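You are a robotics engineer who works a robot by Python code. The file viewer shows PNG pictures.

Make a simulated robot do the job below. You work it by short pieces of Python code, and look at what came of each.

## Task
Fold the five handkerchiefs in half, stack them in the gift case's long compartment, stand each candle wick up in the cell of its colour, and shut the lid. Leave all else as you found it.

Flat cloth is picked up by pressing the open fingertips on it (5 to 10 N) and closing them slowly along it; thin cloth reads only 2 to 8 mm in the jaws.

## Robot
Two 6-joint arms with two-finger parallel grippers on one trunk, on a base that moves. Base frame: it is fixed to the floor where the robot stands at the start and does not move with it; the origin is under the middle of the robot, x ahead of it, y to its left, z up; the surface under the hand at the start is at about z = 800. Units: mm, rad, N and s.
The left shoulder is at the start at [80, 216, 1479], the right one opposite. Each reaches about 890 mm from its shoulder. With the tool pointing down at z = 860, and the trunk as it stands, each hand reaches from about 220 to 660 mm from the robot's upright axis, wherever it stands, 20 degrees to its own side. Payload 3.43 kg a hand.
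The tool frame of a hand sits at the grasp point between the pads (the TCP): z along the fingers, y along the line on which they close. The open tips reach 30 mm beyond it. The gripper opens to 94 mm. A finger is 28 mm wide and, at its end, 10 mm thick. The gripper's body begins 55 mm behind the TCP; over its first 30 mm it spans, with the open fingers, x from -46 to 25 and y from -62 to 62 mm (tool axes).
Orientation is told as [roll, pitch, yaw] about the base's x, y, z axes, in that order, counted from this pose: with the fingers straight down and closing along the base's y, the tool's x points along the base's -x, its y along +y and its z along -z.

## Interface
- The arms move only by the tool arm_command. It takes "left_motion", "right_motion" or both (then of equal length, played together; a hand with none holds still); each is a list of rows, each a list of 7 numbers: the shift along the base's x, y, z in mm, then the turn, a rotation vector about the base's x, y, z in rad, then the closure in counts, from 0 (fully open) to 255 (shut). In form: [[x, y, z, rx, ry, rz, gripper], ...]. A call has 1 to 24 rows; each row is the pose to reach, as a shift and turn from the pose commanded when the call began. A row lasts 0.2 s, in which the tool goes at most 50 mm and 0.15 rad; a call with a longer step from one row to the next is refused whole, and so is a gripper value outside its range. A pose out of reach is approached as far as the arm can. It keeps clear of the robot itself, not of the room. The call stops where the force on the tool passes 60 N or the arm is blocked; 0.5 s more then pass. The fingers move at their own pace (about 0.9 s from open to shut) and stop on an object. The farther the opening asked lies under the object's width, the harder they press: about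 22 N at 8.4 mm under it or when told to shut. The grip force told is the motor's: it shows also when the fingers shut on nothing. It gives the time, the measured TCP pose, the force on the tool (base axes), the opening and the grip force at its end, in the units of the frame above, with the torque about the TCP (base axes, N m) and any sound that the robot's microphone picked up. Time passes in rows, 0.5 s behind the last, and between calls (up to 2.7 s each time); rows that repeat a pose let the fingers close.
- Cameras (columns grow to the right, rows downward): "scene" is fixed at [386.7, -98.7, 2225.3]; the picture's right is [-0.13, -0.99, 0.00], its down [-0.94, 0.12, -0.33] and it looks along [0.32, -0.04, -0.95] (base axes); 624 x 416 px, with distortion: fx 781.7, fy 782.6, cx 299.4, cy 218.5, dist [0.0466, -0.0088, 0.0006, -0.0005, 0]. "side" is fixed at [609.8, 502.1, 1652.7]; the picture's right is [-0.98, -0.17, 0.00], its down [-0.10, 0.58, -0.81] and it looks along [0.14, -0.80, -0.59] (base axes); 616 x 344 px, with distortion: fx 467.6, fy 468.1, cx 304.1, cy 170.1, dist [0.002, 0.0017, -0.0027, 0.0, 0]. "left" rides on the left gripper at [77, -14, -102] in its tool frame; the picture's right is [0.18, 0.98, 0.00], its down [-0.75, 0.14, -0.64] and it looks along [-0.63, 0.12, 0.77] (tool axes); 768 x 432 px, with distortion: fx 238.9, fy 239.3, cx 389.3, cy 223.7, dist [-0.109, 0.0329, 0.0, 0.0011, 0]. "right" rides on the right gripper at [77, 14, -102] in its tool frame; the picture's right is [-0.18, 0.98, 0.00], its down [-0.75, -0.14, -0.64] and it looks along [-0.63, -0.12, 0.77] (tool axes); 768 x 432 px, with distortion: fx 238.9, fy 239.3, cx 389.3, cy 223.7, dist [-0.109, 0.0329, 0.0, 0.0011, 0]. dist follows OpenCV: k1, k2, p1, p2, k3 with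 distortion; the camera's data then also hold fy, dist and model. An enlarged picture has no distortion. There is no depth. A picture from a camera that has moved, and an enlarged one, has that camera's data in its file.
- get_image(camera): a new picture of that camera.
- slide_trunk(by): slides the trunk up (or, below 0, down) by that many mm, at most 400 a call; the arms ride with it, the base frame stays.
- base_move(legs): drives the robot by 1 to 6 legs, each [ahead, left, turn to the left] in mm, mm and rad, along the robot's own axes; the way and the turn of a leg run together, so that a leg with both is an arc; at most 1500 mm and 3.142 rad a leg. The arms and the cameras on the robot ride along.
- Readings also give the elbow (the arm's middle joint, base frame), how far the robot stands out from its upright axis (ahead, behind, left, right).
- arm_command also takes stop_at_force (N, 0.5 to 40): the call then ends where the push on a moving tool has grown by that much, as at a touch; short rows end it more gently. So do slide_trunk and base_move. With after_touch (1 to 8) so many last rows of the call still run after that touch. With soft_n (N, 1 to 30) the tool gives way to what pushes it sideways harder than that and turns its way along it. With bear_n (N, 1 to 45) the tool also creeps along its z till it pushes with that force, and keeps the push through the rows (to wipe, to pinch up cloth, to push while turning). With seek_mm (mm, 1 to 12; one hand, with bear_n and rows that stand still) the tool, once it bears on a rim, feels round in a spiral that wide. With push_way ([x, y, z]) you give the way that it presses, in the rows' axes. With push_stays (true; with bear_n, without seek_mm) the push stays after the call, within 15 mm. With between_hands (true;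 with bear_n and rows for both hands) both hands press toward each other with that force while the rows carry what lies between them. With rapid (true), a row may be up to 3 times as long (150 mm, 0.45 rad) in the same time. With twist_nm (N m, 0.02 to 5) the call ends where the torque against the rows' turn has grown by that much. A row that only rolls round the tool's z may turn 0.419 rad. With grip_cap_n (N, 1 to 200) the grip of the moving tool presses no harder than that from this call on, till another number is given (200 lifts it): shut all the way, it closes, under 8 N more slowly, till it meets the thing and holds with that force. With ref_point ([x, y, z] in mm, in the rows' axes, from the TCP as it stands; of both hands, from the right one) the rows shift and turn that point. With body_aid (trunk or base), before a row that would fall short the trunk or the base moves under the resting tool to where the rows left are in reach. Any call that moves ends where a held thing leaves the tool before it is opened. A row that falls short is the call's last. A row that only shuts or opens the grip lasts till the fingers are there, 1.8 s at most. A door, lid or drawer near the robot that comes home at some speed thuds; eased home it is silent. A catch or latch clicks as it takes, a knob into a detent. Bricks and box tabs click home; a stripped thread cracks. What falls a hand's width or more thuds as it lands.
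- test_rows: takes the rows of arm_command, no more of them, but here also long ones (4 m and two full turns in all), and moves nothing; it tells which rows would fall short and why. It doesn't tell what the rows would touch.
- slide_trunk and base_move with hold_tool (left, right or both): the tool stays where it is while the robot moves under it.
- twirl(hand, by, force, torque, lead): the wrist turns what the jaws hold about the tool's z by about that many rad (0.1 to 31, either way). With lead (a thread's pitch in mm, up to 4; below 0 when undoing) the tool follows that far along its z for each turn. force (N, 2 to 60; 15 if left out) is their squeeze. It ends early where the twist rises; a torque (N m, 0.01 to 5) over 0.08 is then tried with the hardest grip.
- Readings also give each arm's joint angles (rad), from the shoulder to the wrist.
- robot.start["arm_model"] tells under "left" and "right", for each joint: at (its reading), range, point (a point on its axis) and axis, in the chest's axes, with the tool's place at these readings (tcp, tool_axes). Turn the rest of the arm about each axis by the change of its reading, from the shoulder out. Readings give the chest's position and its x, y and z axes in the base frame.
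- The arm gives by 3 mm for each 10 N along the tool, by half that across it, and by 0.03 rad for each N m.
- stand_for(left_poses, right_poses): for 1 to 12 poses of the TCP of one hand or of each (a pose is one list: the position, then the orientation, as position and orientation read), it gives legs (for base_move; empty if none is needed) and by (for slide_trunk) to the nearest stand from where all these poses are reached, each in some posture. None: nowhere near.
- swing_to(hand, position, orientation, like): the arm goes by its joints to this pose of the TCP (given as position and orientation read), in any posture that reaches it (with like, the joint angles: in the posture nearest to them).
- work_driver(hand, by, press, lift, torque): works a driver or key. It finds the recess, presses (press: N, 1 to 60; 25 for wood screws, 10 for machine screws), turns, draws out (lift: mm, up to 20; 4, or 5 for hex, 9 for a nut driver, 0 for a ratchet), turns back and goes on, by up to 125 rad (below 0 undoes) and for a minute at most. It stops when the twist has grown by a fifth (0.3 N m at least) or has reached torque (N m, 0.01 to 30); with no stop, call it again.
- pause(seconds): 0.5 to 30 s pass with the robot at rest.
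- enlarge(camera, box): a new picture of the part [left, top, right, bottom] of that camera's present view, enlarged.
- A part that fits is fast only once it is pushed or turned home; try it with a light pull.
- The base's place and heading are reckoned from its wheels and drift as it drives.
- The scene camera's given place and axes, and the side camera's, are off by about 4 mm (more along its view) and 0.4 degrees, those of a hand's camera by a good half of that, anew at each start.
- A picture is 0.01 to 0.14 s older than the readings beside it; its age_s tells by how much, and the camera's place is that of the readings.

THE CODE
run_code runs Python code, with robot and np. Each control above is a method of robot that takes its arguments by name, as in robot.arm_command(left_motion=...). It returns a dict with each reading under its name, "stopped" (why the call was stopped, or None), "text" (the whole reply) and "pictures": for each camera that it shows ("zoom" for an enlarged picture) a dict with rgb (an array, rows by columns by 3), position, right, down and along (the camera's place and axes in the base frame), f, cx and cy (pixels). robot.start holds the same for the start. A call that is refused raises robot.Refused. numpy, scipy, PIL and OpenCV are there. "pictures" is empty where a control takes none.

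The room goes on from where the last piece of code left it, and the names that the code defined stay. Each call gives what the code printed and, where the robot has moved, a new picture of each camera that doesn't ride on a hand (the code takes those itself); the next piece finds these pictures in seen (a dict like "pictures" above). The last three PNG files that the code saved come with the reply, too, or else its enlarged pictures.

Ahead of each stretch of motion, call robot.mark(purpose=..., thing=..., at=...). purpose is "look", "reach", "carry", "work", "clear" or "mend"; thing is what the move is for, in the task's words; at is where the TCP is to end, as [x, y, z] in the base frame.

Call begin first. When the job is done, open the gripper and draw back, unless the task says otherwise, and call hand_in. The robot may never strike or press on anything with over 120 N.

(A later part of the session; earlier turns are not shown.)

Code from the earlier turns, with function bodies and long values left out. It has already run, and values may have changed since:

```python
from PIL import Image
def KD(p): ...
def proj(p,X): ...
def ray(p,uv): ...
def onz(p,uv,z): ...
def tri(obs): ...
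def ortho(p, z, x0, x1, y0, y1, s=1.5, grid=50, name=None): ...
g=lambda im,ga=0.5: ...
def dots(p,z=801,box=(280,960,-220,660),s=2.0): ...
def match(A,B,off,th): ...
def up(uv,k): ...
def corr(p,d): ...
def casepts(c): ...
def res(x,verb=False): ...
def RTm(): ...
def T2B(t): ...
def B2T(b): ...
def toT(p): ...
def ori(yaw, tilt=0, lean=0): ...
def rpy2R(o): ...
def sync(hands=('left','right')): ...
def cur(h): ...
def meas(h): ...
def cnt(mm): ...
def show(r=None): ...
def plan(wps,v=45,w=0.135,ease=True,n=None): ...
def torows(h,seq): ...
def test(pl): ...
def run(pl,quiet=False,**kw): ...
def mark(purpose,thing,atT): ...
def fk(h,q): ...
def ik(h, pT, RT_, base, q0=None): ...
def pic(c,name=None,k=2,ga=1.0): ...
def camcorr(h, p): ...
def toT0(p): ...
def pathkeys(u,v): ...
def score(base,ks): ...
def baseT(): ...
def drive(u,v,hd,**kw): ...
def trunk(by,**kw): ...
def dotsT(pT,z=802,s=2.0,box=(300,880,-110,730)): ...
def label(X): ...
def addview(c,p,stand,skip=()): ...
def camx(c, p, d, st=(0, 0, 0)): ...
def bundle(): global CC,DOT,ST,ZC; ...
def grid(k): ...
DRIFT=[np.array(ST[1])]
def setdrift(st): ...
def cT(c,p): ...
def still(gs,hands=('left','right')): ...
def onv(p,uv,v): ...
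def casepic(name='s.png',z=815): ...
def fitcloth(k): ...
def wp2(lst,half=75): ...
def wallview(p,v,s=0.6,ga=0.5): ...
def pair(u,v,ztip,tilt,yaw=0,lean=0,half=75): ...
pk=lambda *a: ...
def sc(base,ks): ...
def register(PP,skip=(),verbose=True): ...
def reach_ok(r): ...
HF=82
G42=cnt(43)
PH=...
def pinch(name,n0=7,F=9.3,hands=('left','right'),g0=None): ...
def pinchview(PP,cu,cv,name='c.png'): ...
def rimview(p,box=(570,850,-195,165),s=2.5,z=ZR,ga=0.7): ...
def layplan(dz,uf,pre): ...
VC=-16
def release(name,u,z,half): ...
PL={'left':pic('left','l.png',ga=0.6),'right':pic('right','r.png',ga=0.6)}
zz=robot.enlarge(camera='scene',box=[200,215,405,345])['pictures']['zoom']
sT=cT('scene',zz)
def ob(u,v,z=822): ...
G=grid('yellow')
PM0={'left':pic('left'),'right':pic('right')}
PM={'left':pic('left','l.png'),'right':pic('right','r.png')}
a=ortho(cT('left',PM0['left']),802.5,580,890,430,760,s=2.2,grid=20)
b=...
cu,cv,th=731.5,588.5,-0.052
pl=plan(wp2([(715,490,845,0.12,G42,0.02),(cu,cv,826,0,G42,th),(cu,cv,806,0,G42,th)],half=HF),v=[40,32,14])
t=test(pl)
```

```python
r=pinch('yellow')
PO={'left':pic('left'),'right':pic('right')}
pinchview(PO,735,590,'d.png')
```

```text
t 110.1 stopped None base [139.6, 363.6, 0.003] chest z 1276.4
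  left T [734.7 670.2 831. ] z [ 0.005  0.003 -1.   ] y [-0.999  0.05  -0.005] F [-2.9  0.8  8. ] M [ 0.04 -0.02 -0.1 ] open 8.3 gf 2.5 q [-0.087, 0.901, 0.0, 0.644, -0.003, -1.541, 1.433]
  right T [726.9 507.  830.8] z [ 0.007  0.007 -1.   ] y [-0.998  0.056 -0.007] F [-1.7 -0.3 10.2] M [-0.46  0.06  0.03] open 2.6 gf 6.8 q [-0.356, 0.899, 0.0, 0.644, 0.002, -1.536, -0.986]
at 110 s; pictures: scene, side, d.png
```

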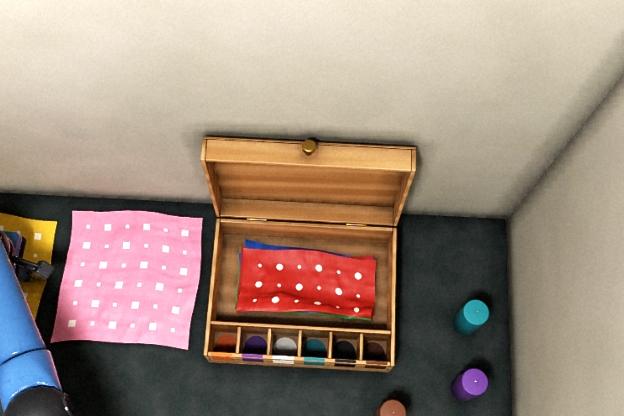

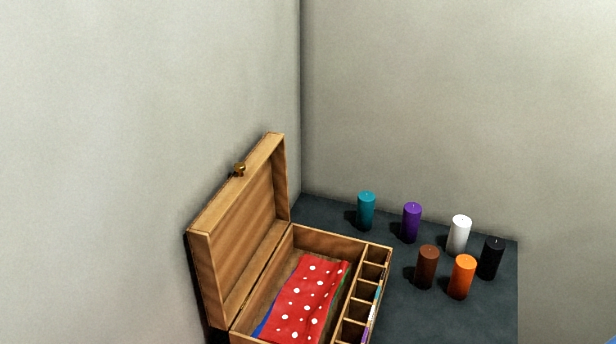

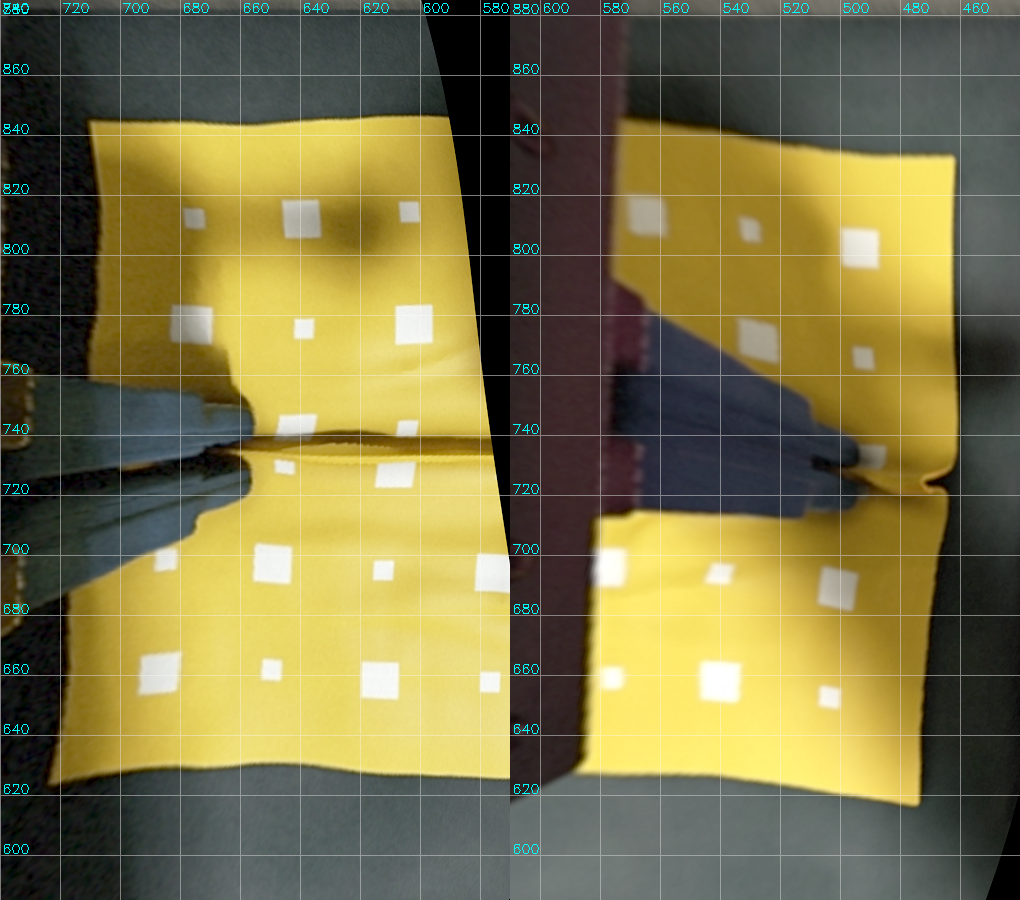

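```python
print(baseT())
pl=plan(wp2([(730,587,825,0.02,255,th),(728,572,905,0.24,255,-0.03),(728,500,985,0.48,255,0.04),(738,350,1020,0.58,255,0.177)],half=HF),v=[14,26,36,40]); t=test(pl)
if reach_ok(t):
    mark('carry','yellow handkerchief',[793,VC,965])
    r=run(pl)
    r=drive(75,222,0)
    PP_={'left':pic('left','l.png',ga=0.7),'right':pic('right','r.png',ga=0.7)}
    Image.fromarray(np.hstack([rimview(cT(c,PP_[c])) for c in ('left','right')])).save('a.png')
```

```text
[  70.919  388.715    0.175 1276.4  ]
14 rows: every row is in reach
t 113.5 stopped None base [139.6, 363.7, 0.003] chest z 1276.4
  left T [ 707.5  428.3 1042.6] z [ 0.538  0.093 -0.838] y [-0.824 -0.15  -0.546] F [-0.8 -1.6 -1. ] M [ 0.3  -0.39 -0.03] open 2.1 gf 22.0 q [-0.581, 0.714, 0.0, 1.599, -0.312, -1.801, 2.002]
  right T [ 735.9  266.3 1040.9] z [ 0.539  0.097 -0.836] y [-0.823 -0.147 -0.548] F [-2.2 -1.5 -2.3] M [ 0.2  -0.19  0.19] open 2.3 gf 6.7 q [0.049, 0.534, 0.0, 1.955, 0.03, -1.909, -1.604]
t 116.0 stopped None base [112.6, 204.0, -0.175] chest z 1276.4
  left T [ 705.4  153.5 1042.4] z [ 0.546  0.001 -0.838] y [-0.838 -0.004 -0.546] F [-1.7 -0.5 -0.9] M [ 0.31 -0.51 -0.12] open 2.1 gf 22.4 q [-0.581, 0.714, 0.0, 1.599, -0.312, -1.803, 2.002]
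  right T [ 705.6  -10.8 1040.7] z [ 0.547  0.002 -0.837] y [-0.837 -0.003 -0.547] F [-1.9 -0.8  0.3] M [ 0.06 -0.08  0.13] open 2.3 gf 6.9 q [0.049, 0.534, 0.0, 1.955, 0.03, -1.909, -1.602]
 baseT [  74.968  224.923    0.001 1276.4  ]
at 116 s; pictures: scene, side, l.png, r.png, a.png
```

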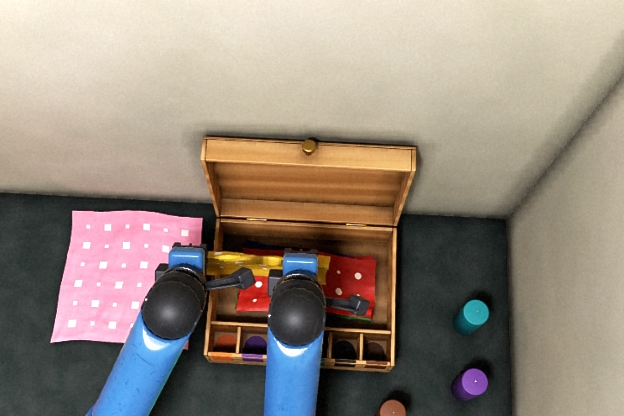

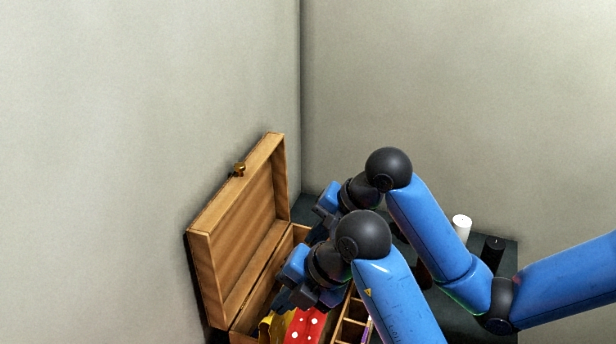

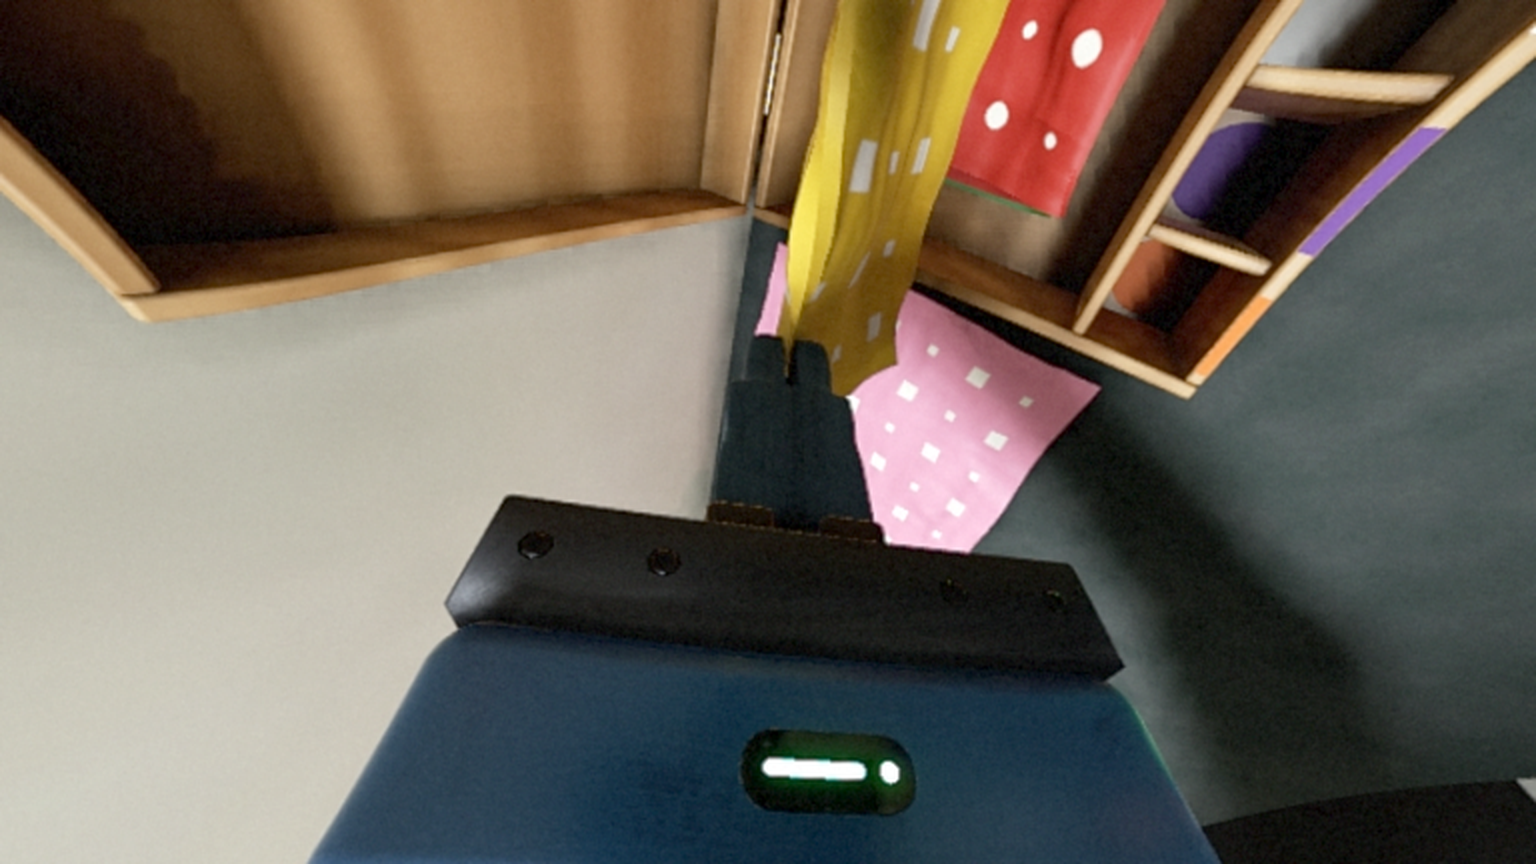

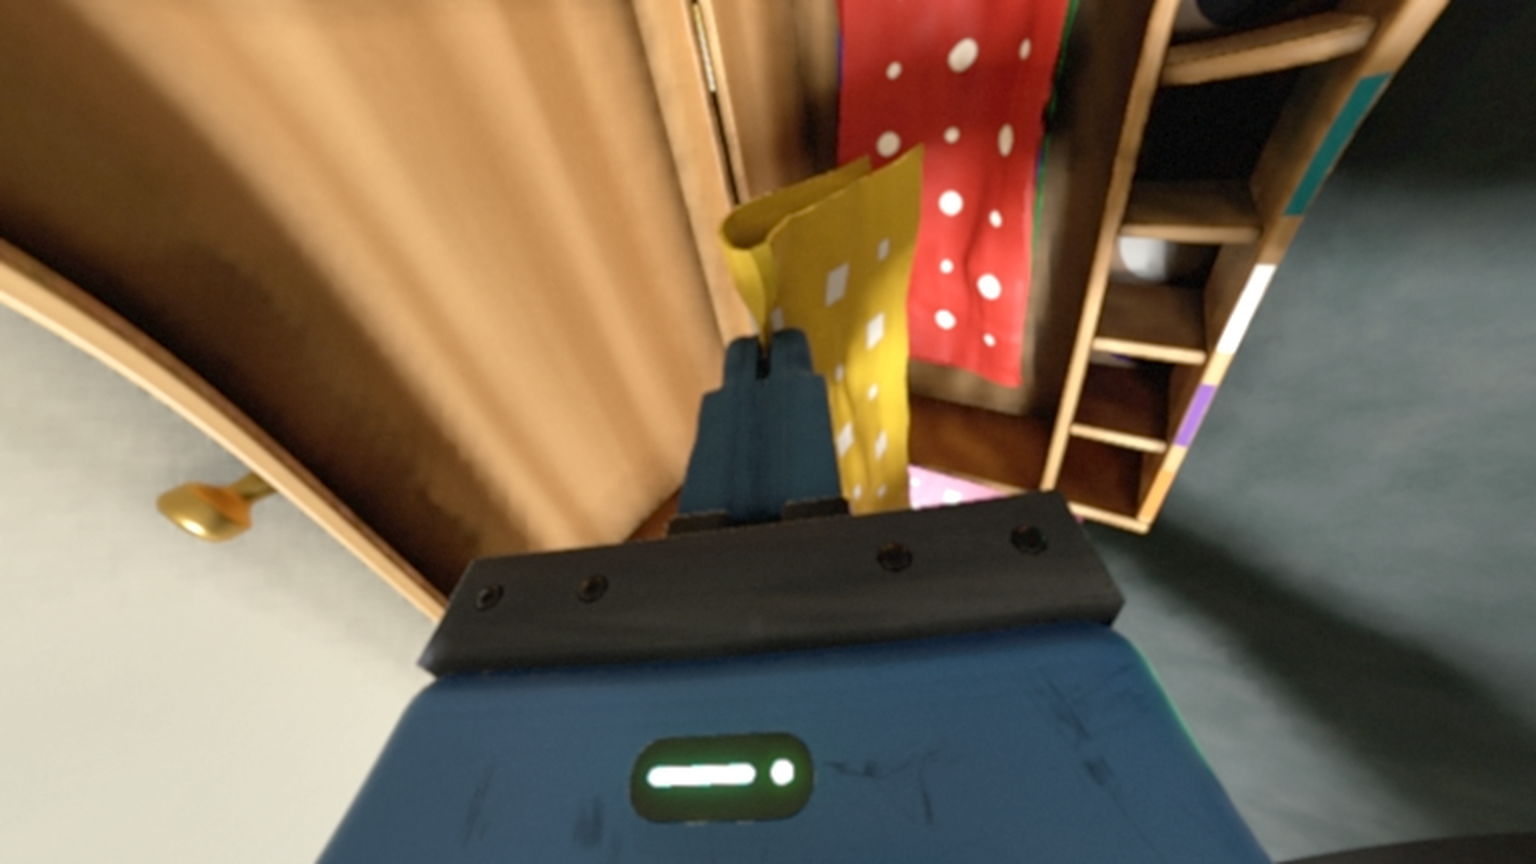

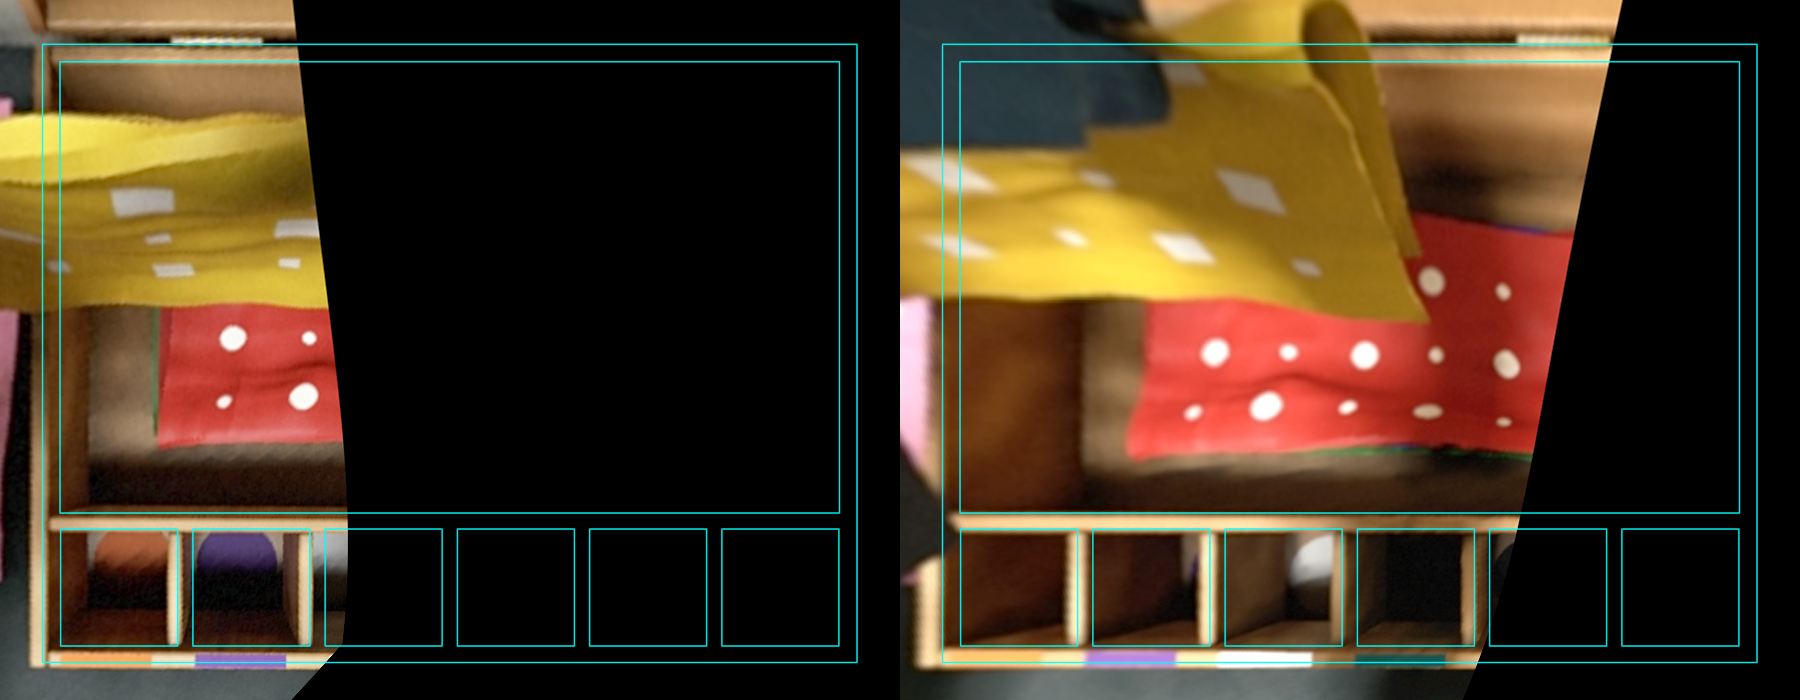

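```python
d=DRIFT[0].copy(); setdrift([d[0],d[1]+1.3,d[2]-4.8])
VC=-15
lst=layplan(11,692,[(760,5,1016,0.56,255),(798,VC,985,0.53,255)])
pl=plan(wp2(lst[:3],half=HF),v=[34,30,20]); t=test(pl)
if reach_ok(t):
    r=run(pl,quiet=True)
    PQ0={'left':pic('left'),'right':pic('right')}
    pl=plan(wp2(lst[3:-1]+[(692,VC,852,0.37,255)],half=HF),v=14); t=test(pl)
    if reach_ok(t):
        mark('carry','yellow handkerchief',[681,VC,880])
        r=run(pl)
PQ={'left':pic('left','l.png',ga=0.6),'right':pic('right','r.png',ga=0.6)}
casepic(z=826);
```

```text
8 rows: every row is in reach
12 rows: every row is in reach
t 122.1 stopped None base [112.7, 204.3, -0.175] chest z 1276.4
  left T [681.1  67.4 880. ] z [ 0.36   0.003 -0.933] y [-0.933  0.001 -0.36 ] F [-0.5  0.6 -1.1] M [ 0.12 -0.34 -0.05] open 2.1 gf 22.0 q [-0.688, 0.719, 0.0, 1.103, -0.232, -1.536, 2.231]
  right T [681.1 -96.2 880.2] z [ 0.364 -0.001 -0.931] y [-0.931 -0.003 -0.364] F [-0.3 -0.8  0.2] M [0.06 0.03 0.03] open 2.3 gf 6.4 q [0.222, 0.367, 0.0, 1.703, 0.079, -1.705, -1.768]
at 122 s; pictures: scene, side, l.png, r.png, s.png
```

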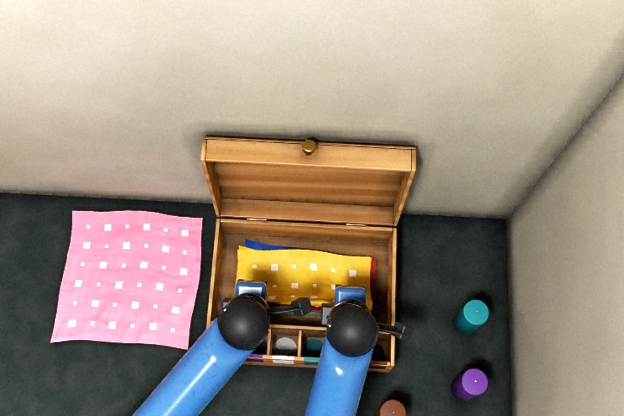

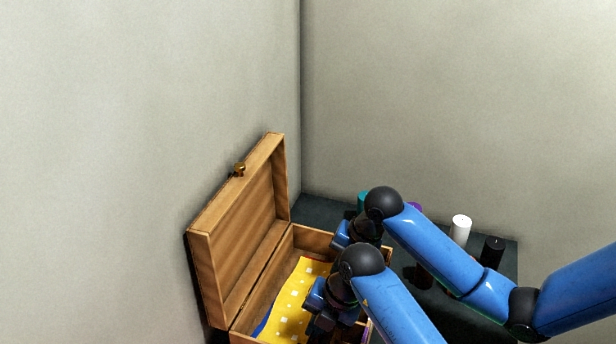

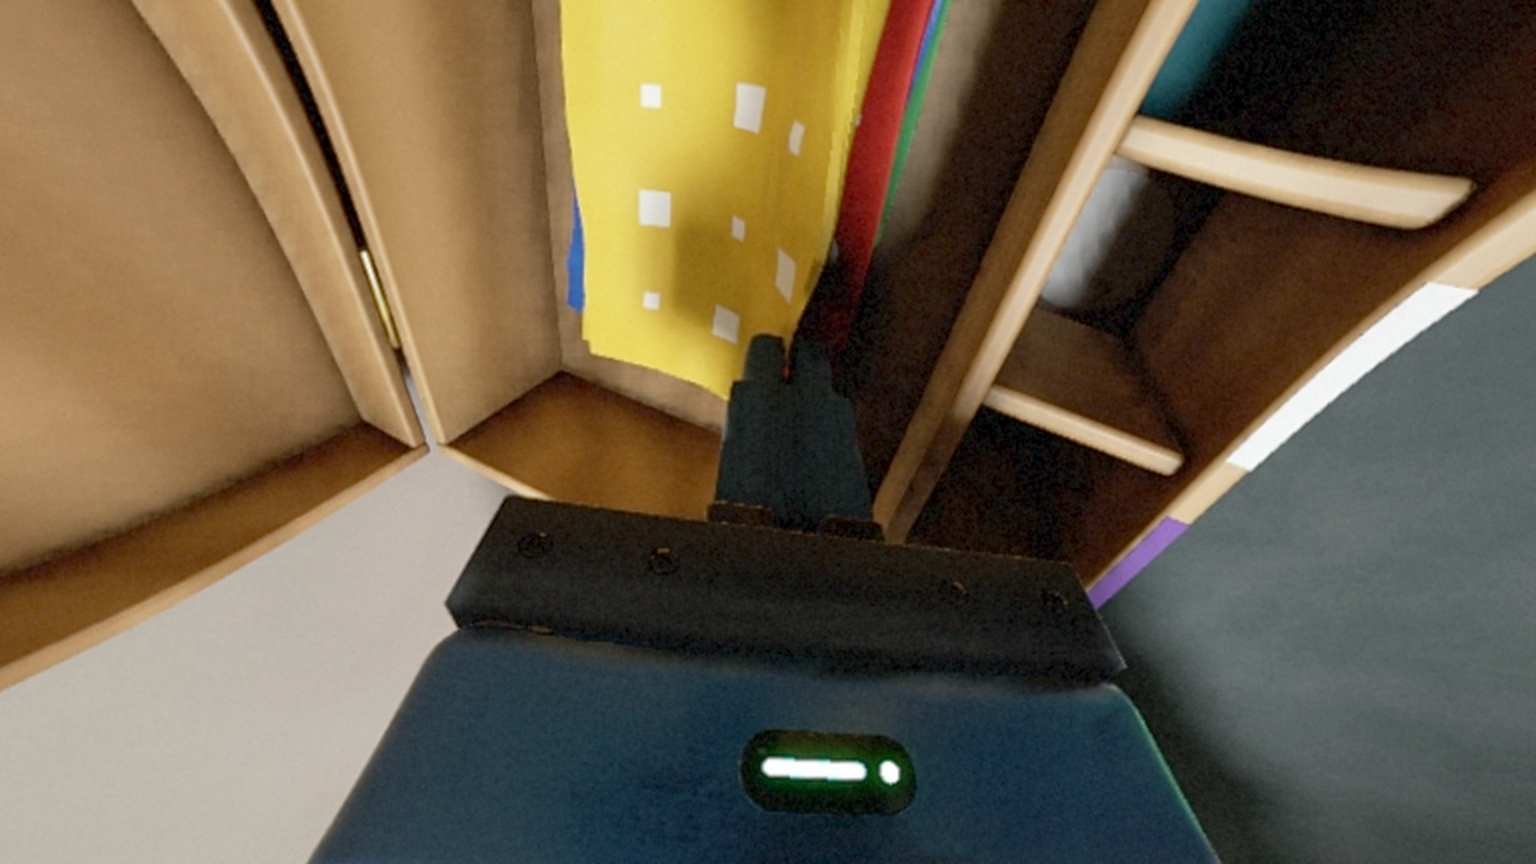

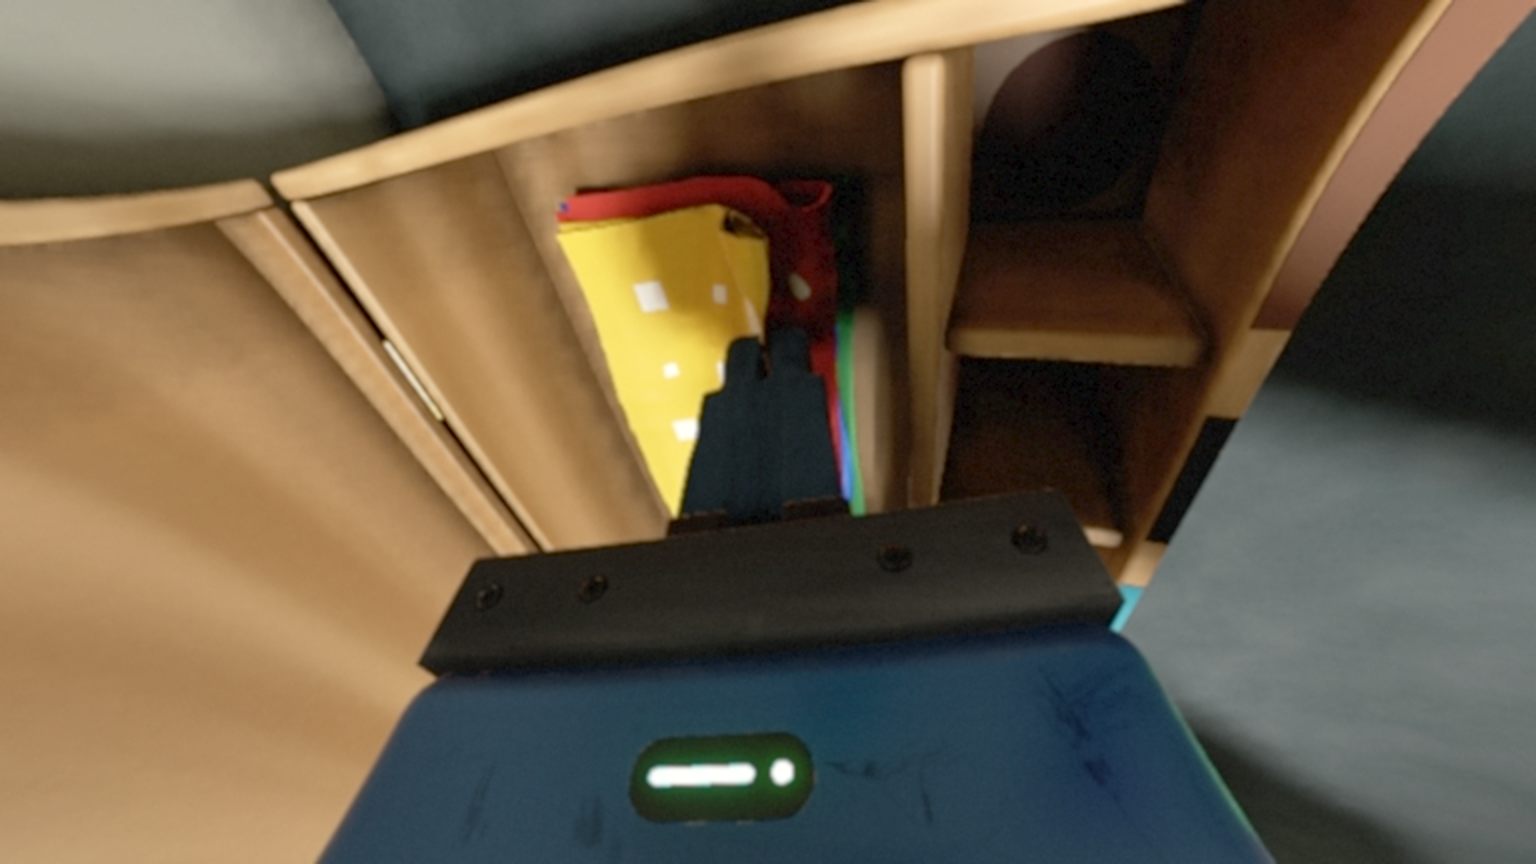

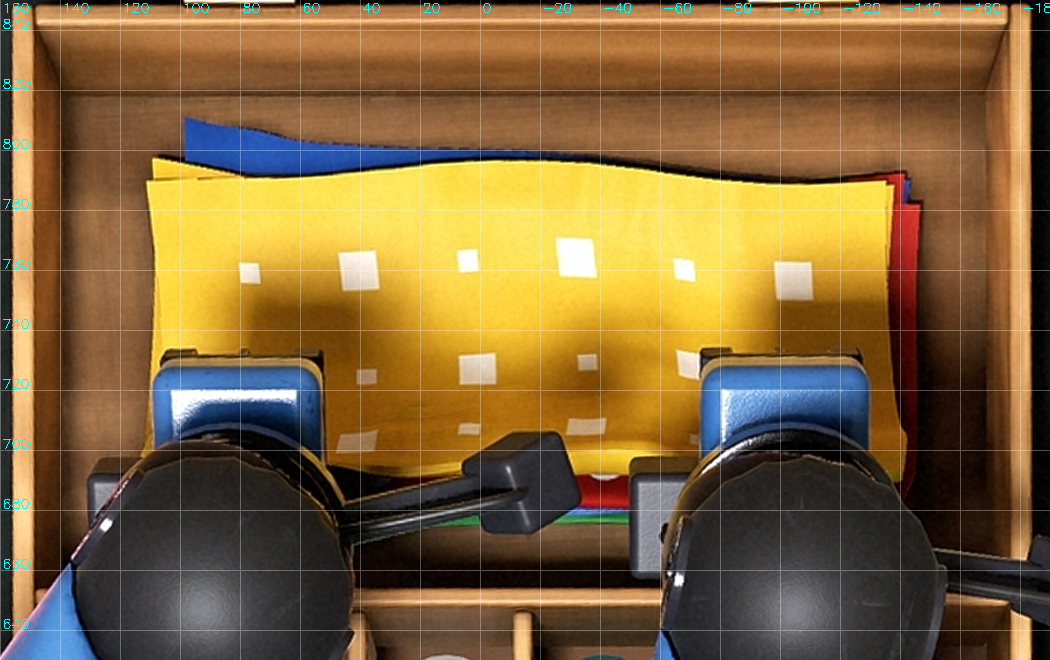

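```python
r=release('yellow',692,852,HF)
PR={'left':pic('left'),'right':pic('right','r.png',ga=0.7)}
register({'left':PR['left']},skip=('green','blue','red','yellow')) if False else None
cu,cv,th=732.5,309,-0.015
pl=plan(wp2([(685,130,930,0.28,G42),(712,252,912,0.16,G42),(730,303,860,0.03,G42,th),(cu,cv,826,0,G42,th),(cu,cv,807,0,G42,th)],half=HF),v=[42,42,34,26,14])
t=test(pl)
if reach_ok(t):
    mark('reach','pink handkerchief',[cu,cv,832])
    r=run(pl)
    PS={'left':pic('left'),'right':pic('right')}
    register(PS,skip=('green','blue','red','yellow')); show()
    pinchview(PS,735,309,'d.png')
casepic(z=826);
```

```text
8 rows: every row is in reach
t 124.7 stopped None base [112.6, 204.3, -0.175] chest z 1276.4
  left T [651.8  67.2 957.8] z [ 0.342 -0.002 -0.94 ] y [-0.94   0.    -0.342] F [-0.4  0.9 -1. ] M [-0.1  -0.31 -0.17] open 36.1 gf 0.0 q [-0.716, 0.723, 0.0, 1.354, -0.23, -1.801, 2.199]
  right T [651.8 -96.4 958.2] z [ 0.344 -0.002 -0.939] y [-0.939 -0.001 -0.344] F [ 0.2  0.5 -0.3] M [-0.1   0.14 -0.12] open 36.4 gf 0.0 q [0.236, 0.415, 0.0, 1.911, 0.086, -1.984, -1.758]
13 rows: every row is in reach
t 127.8 stopped None base [112.6, 204.3, -0.175] chest z 1276.4
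  left T [733.9 391.8 837.2] z [ 0.002 -0.002 -1.   ] y [-1.     0.012 -0.002] F [-0.9  1.   0.8] M [-0.21 -0.3   0.07] open 42.1 gf 0.1 q [-0.079, 0.695, 0.0, 1.058, 0.002, -1.751, 1.635]
  right T [731.3 227.8 837.1] z [ 0.002 -0.003 -1.   ] y [-1.     0.016 -0.002] F [-0.3  0.2 -0.5] M [-0.21  0.06  0.  ] open 42.4 gf 0.0 q [-0.368, 0.853, 0.0, 0.759, -0.003, -1.611, -1.185]
n Counter({'left': 13, 'right': 4}) drift [0.001 1.692 2.22 ] rms 0.86
t 127.8 stopped None base [112.6, 204.3, -0.175] chest z 1276.4
  left T [732.4 393.9 837.2] z [ 0.002 -0.002 -1.   ] y [-1.     0.006 -0.002] F [-0.9  1.   0.8] M [-0.21 -0.3   0.07] open 42.1 gf 0.1 q [-0.079, 0.695, 0.0, 1.058, 0.002, -1.751, 1.635]
  right T [730.7 229.8 837.1] z [ 0.002 -0.003 -1.   ] y [-1.     0.01  -0.002] F [-0.3  0.2 -0.5] M [-0.21  0.06  0.  ] open 42.4 gf 0.0 q [-0.368, 0.853, 0.0, 0.759, -0.003, -1.611, -1.185]
at 128 s; pictures: scene, side, r.png, d.png, s.png
```

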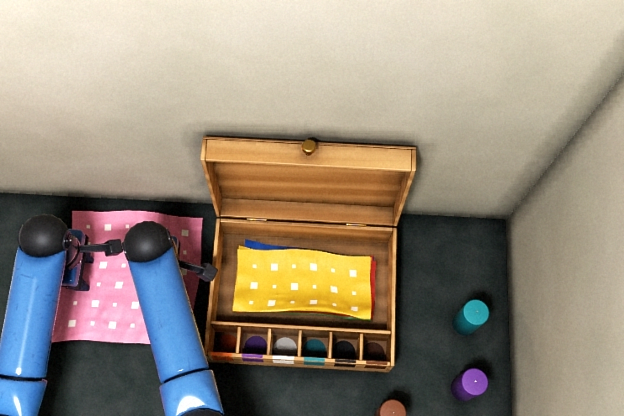

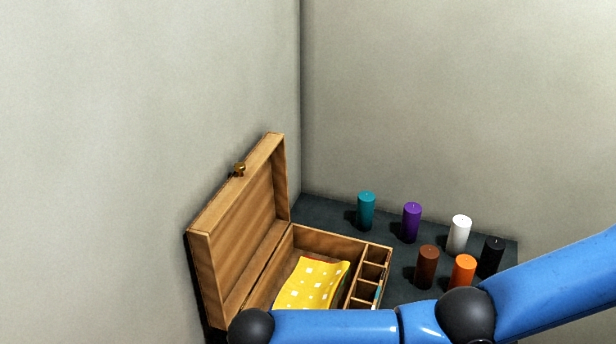

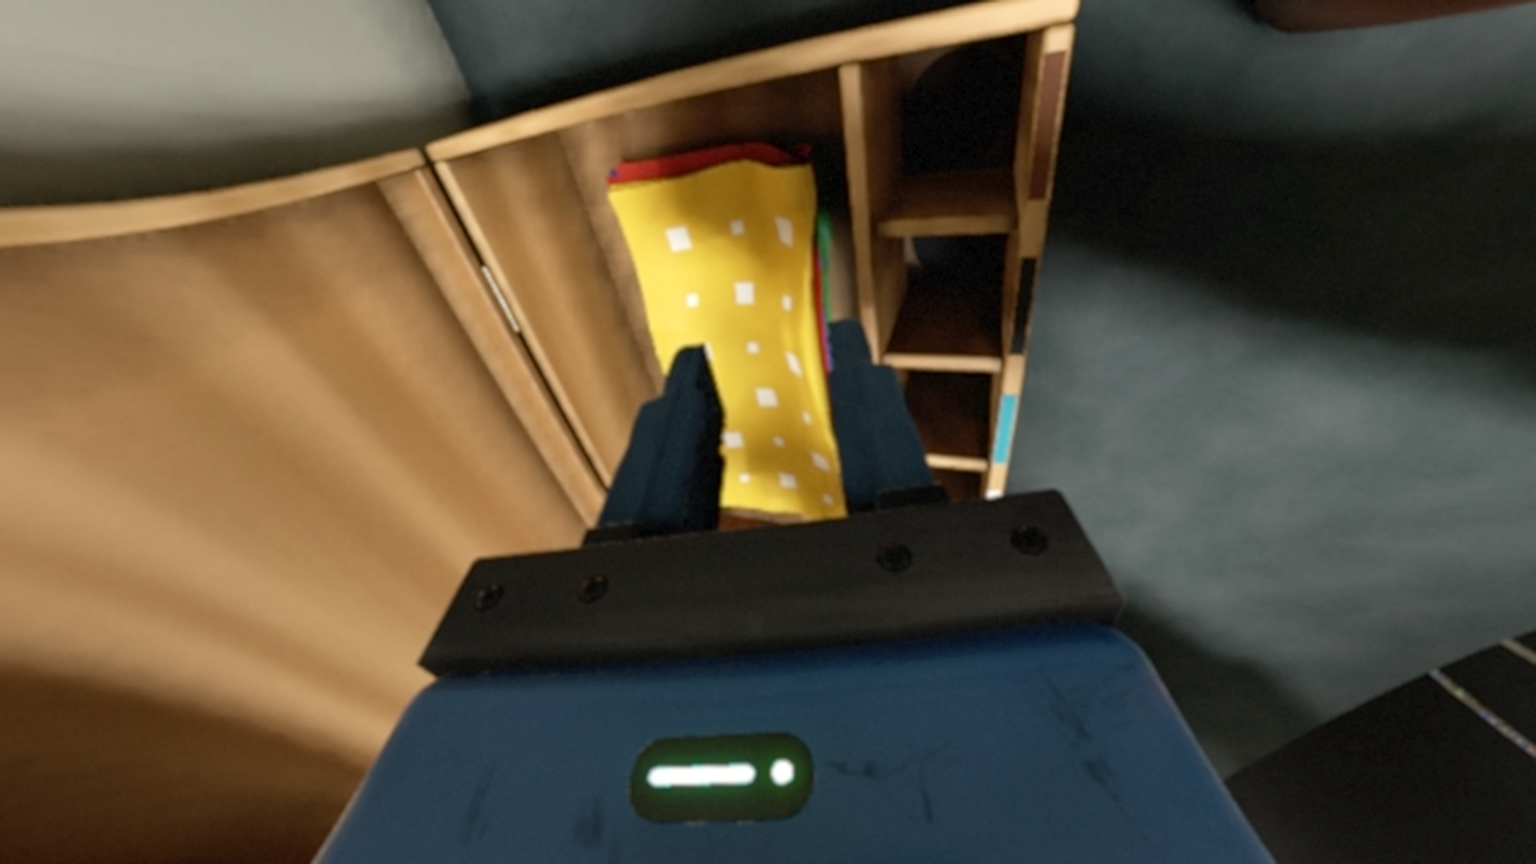

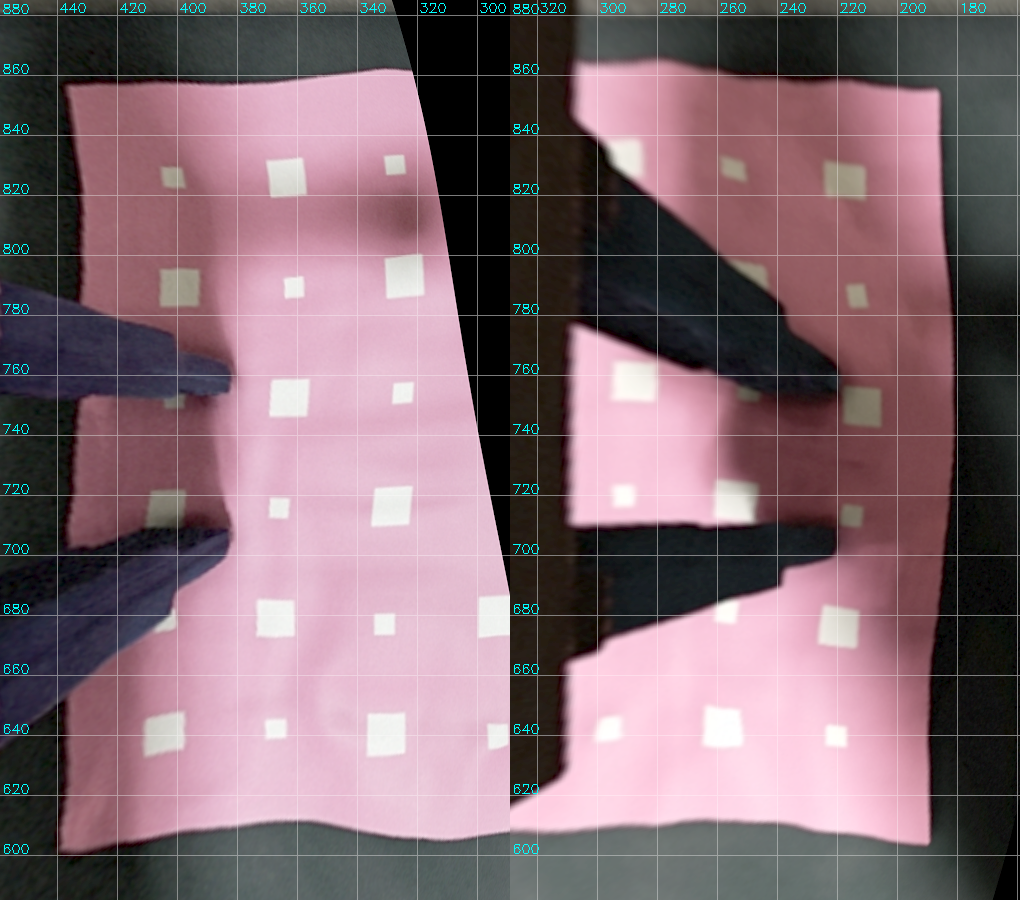

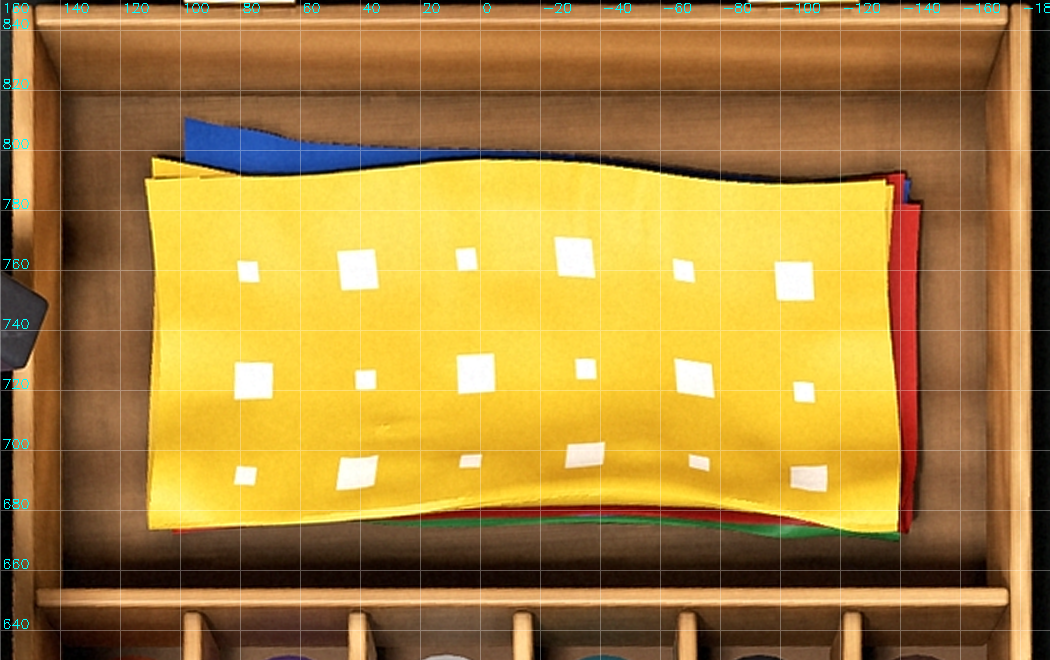

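```python
r=pinch('pink')
PT={'left':pic('left'),'right':pic('right')}
pinchview(PT,735,309,'d.png')
```

```text
t 136.8 stopped None base [112.7, 204.3, -0.175] chest z 1276.4
  left T [732.  393.4 831. ] z [ 0.005 -0.    -1.   ] y [-1.     0.008 -0.005] F [ 1.  -2.   9.1] M [ 0.01  0.02 -0.05] open 3.9 gf 5.2 q [-0.079, 0.696, 0.0, 1.031, 0.0, -1.723, 1.635]
  right T [730.7 230.2 830.8] z [ 0.002  0.005 -1.   ] y [-1.     0.013 -0.002] F [-0.2  1.1  9.3] M [-0.17  0.06  0.  ] open 2.3 gf 21.6 q [-0.367, 0.866, 0.0, 0.712, 0.005, -1.574, -1.185]
at 137 s; pictures: scene, side, d.png
```

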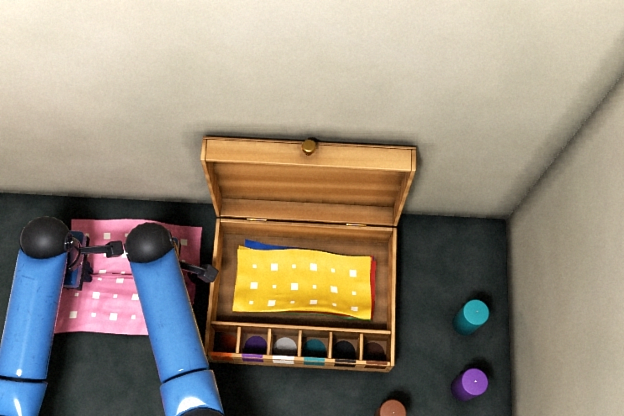

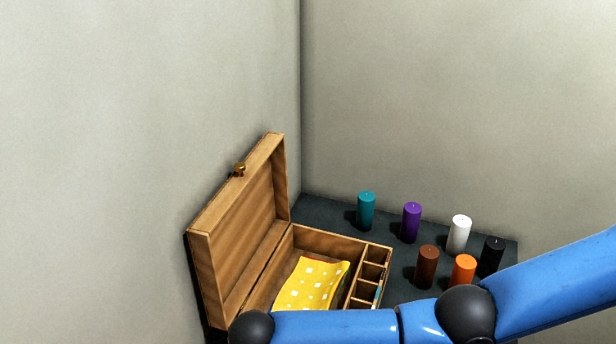

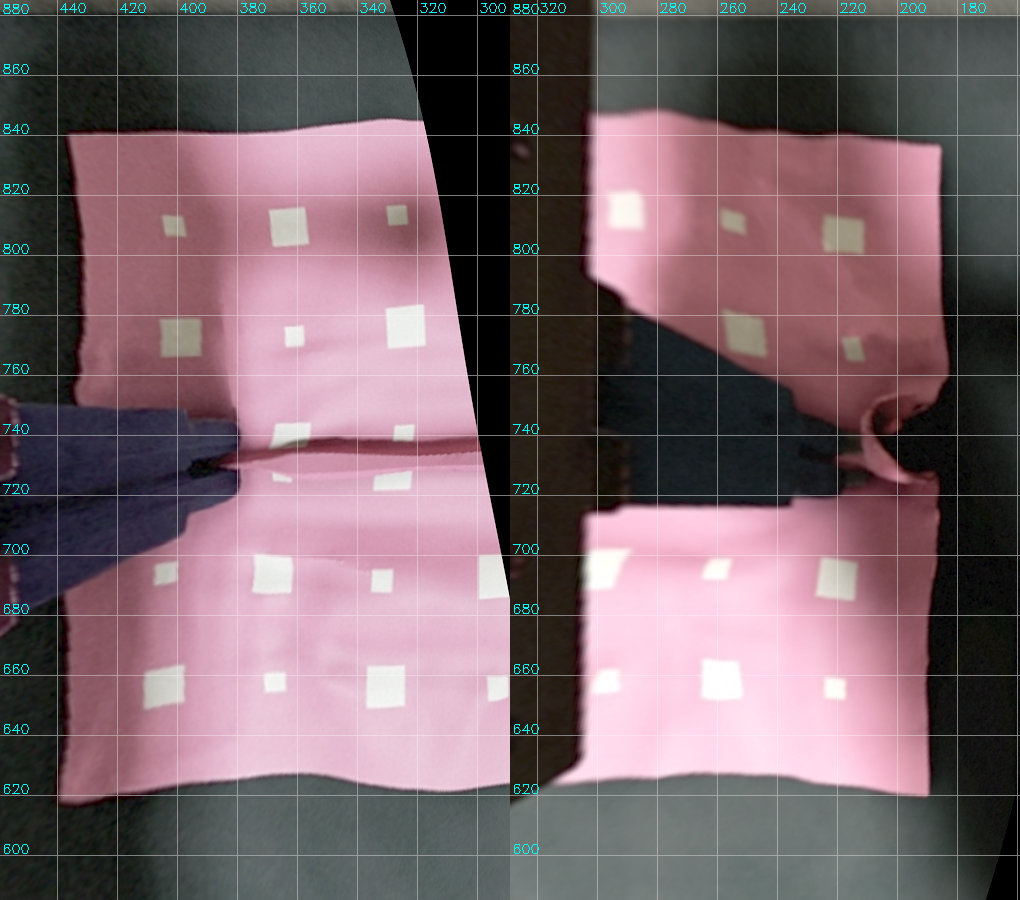

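```python
VC=-16
lst=layplan(15,690,[(731,311,825,0.02,255,-0.01),(728,311,905,0.25,255),(725,300,985,0.5,255),(726,240,1020,0.58,255),(740,100,1022,0.58,255),(765,8,1016,0.56,255),(798,VC,988,0.53,255)])
pl=plan(wp2(lst[:8],half=HF),v=[14,26,34,38,42,38,30,20]); t=test(pl)
if reach_ok(t):
    mark('carry','pink handkerchief',[793,VC,972])
    r=run(pl)
    PU0={'left':pic('left'),'right':pic('right','a.png',ga=0.7)}
    ok=min(r['left_opening'],r['right_opening'])>1.5 and not r['stopped']
    pl=plan(wp2(lst[8:-1]+[(690,VC,858,0.37,255)],half=HF),v=14); t=test(pl)
    if reach_ok(t) and ok:
        mark('carry','pink handkerchief',[679,VC,886])
        r=run(pl)
PU={'left':pic('left'),'right':pic('right','r.png',ga=0.6)}
casepic(z=830);
```

```text
20 rows: every row is in reach
t 141.8 stopped None base [112.7, 204.3, -0.175] chest z 1276.4
  left T [792.9  66.1 969.4] z [ 0.479  0.001 -0.878] y [-0.878 -0.002 -0.479] F [-1.1  0.6  0.1] M [-0.13 -0.24 -0.16] open 2.3 gf 22.1 q [-0.606, 1.066, 0.0, 0.67, -0.283, -1.323, 2.183]
  right T [792.5 -97.5 970.6] z [ 0.483  0.001 -0.876] y [-0.876  0.003 -0.483] F [-1.7 -0.6 -0.1] M [ 0.18 -0.17  0.25] open 2.3 gf 21.3 q [0.194, 0.674, 0.0, 1.445, 0.089, -1.621, -1.726]
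12 rows: every row is in reach
t 145.1 stopped None base [112.7, 204.3, -0.175] chest z 1276.4
  left T [678.8  66.4 881.8] z [ 0.365 -0.003 -0.931] y [-0.931  0.002 -0.365] F [-0.2 -1.4  0.1] M [ 0.21 -0.17 -0.09] open 2.3 gf 22.2 q [-0.693, 0.714, 0.0, 1.119, -0.23, -1.536, 2.227]
  right T [678.9 -97.8 883.6] z [ 0.364  0.002 -0.931] y [-0.931  0.    -0.364] F [ 0.1  1.1 -1.4] M [ 0.05 -0.    0.15] open 2.3 gf 21.8 q [0.232, 0.365, 0.0, 1.719, 0.086, -1.719, -1.768]
at 145 s; pictures: scene, side, a.png, r.png, s.png
```

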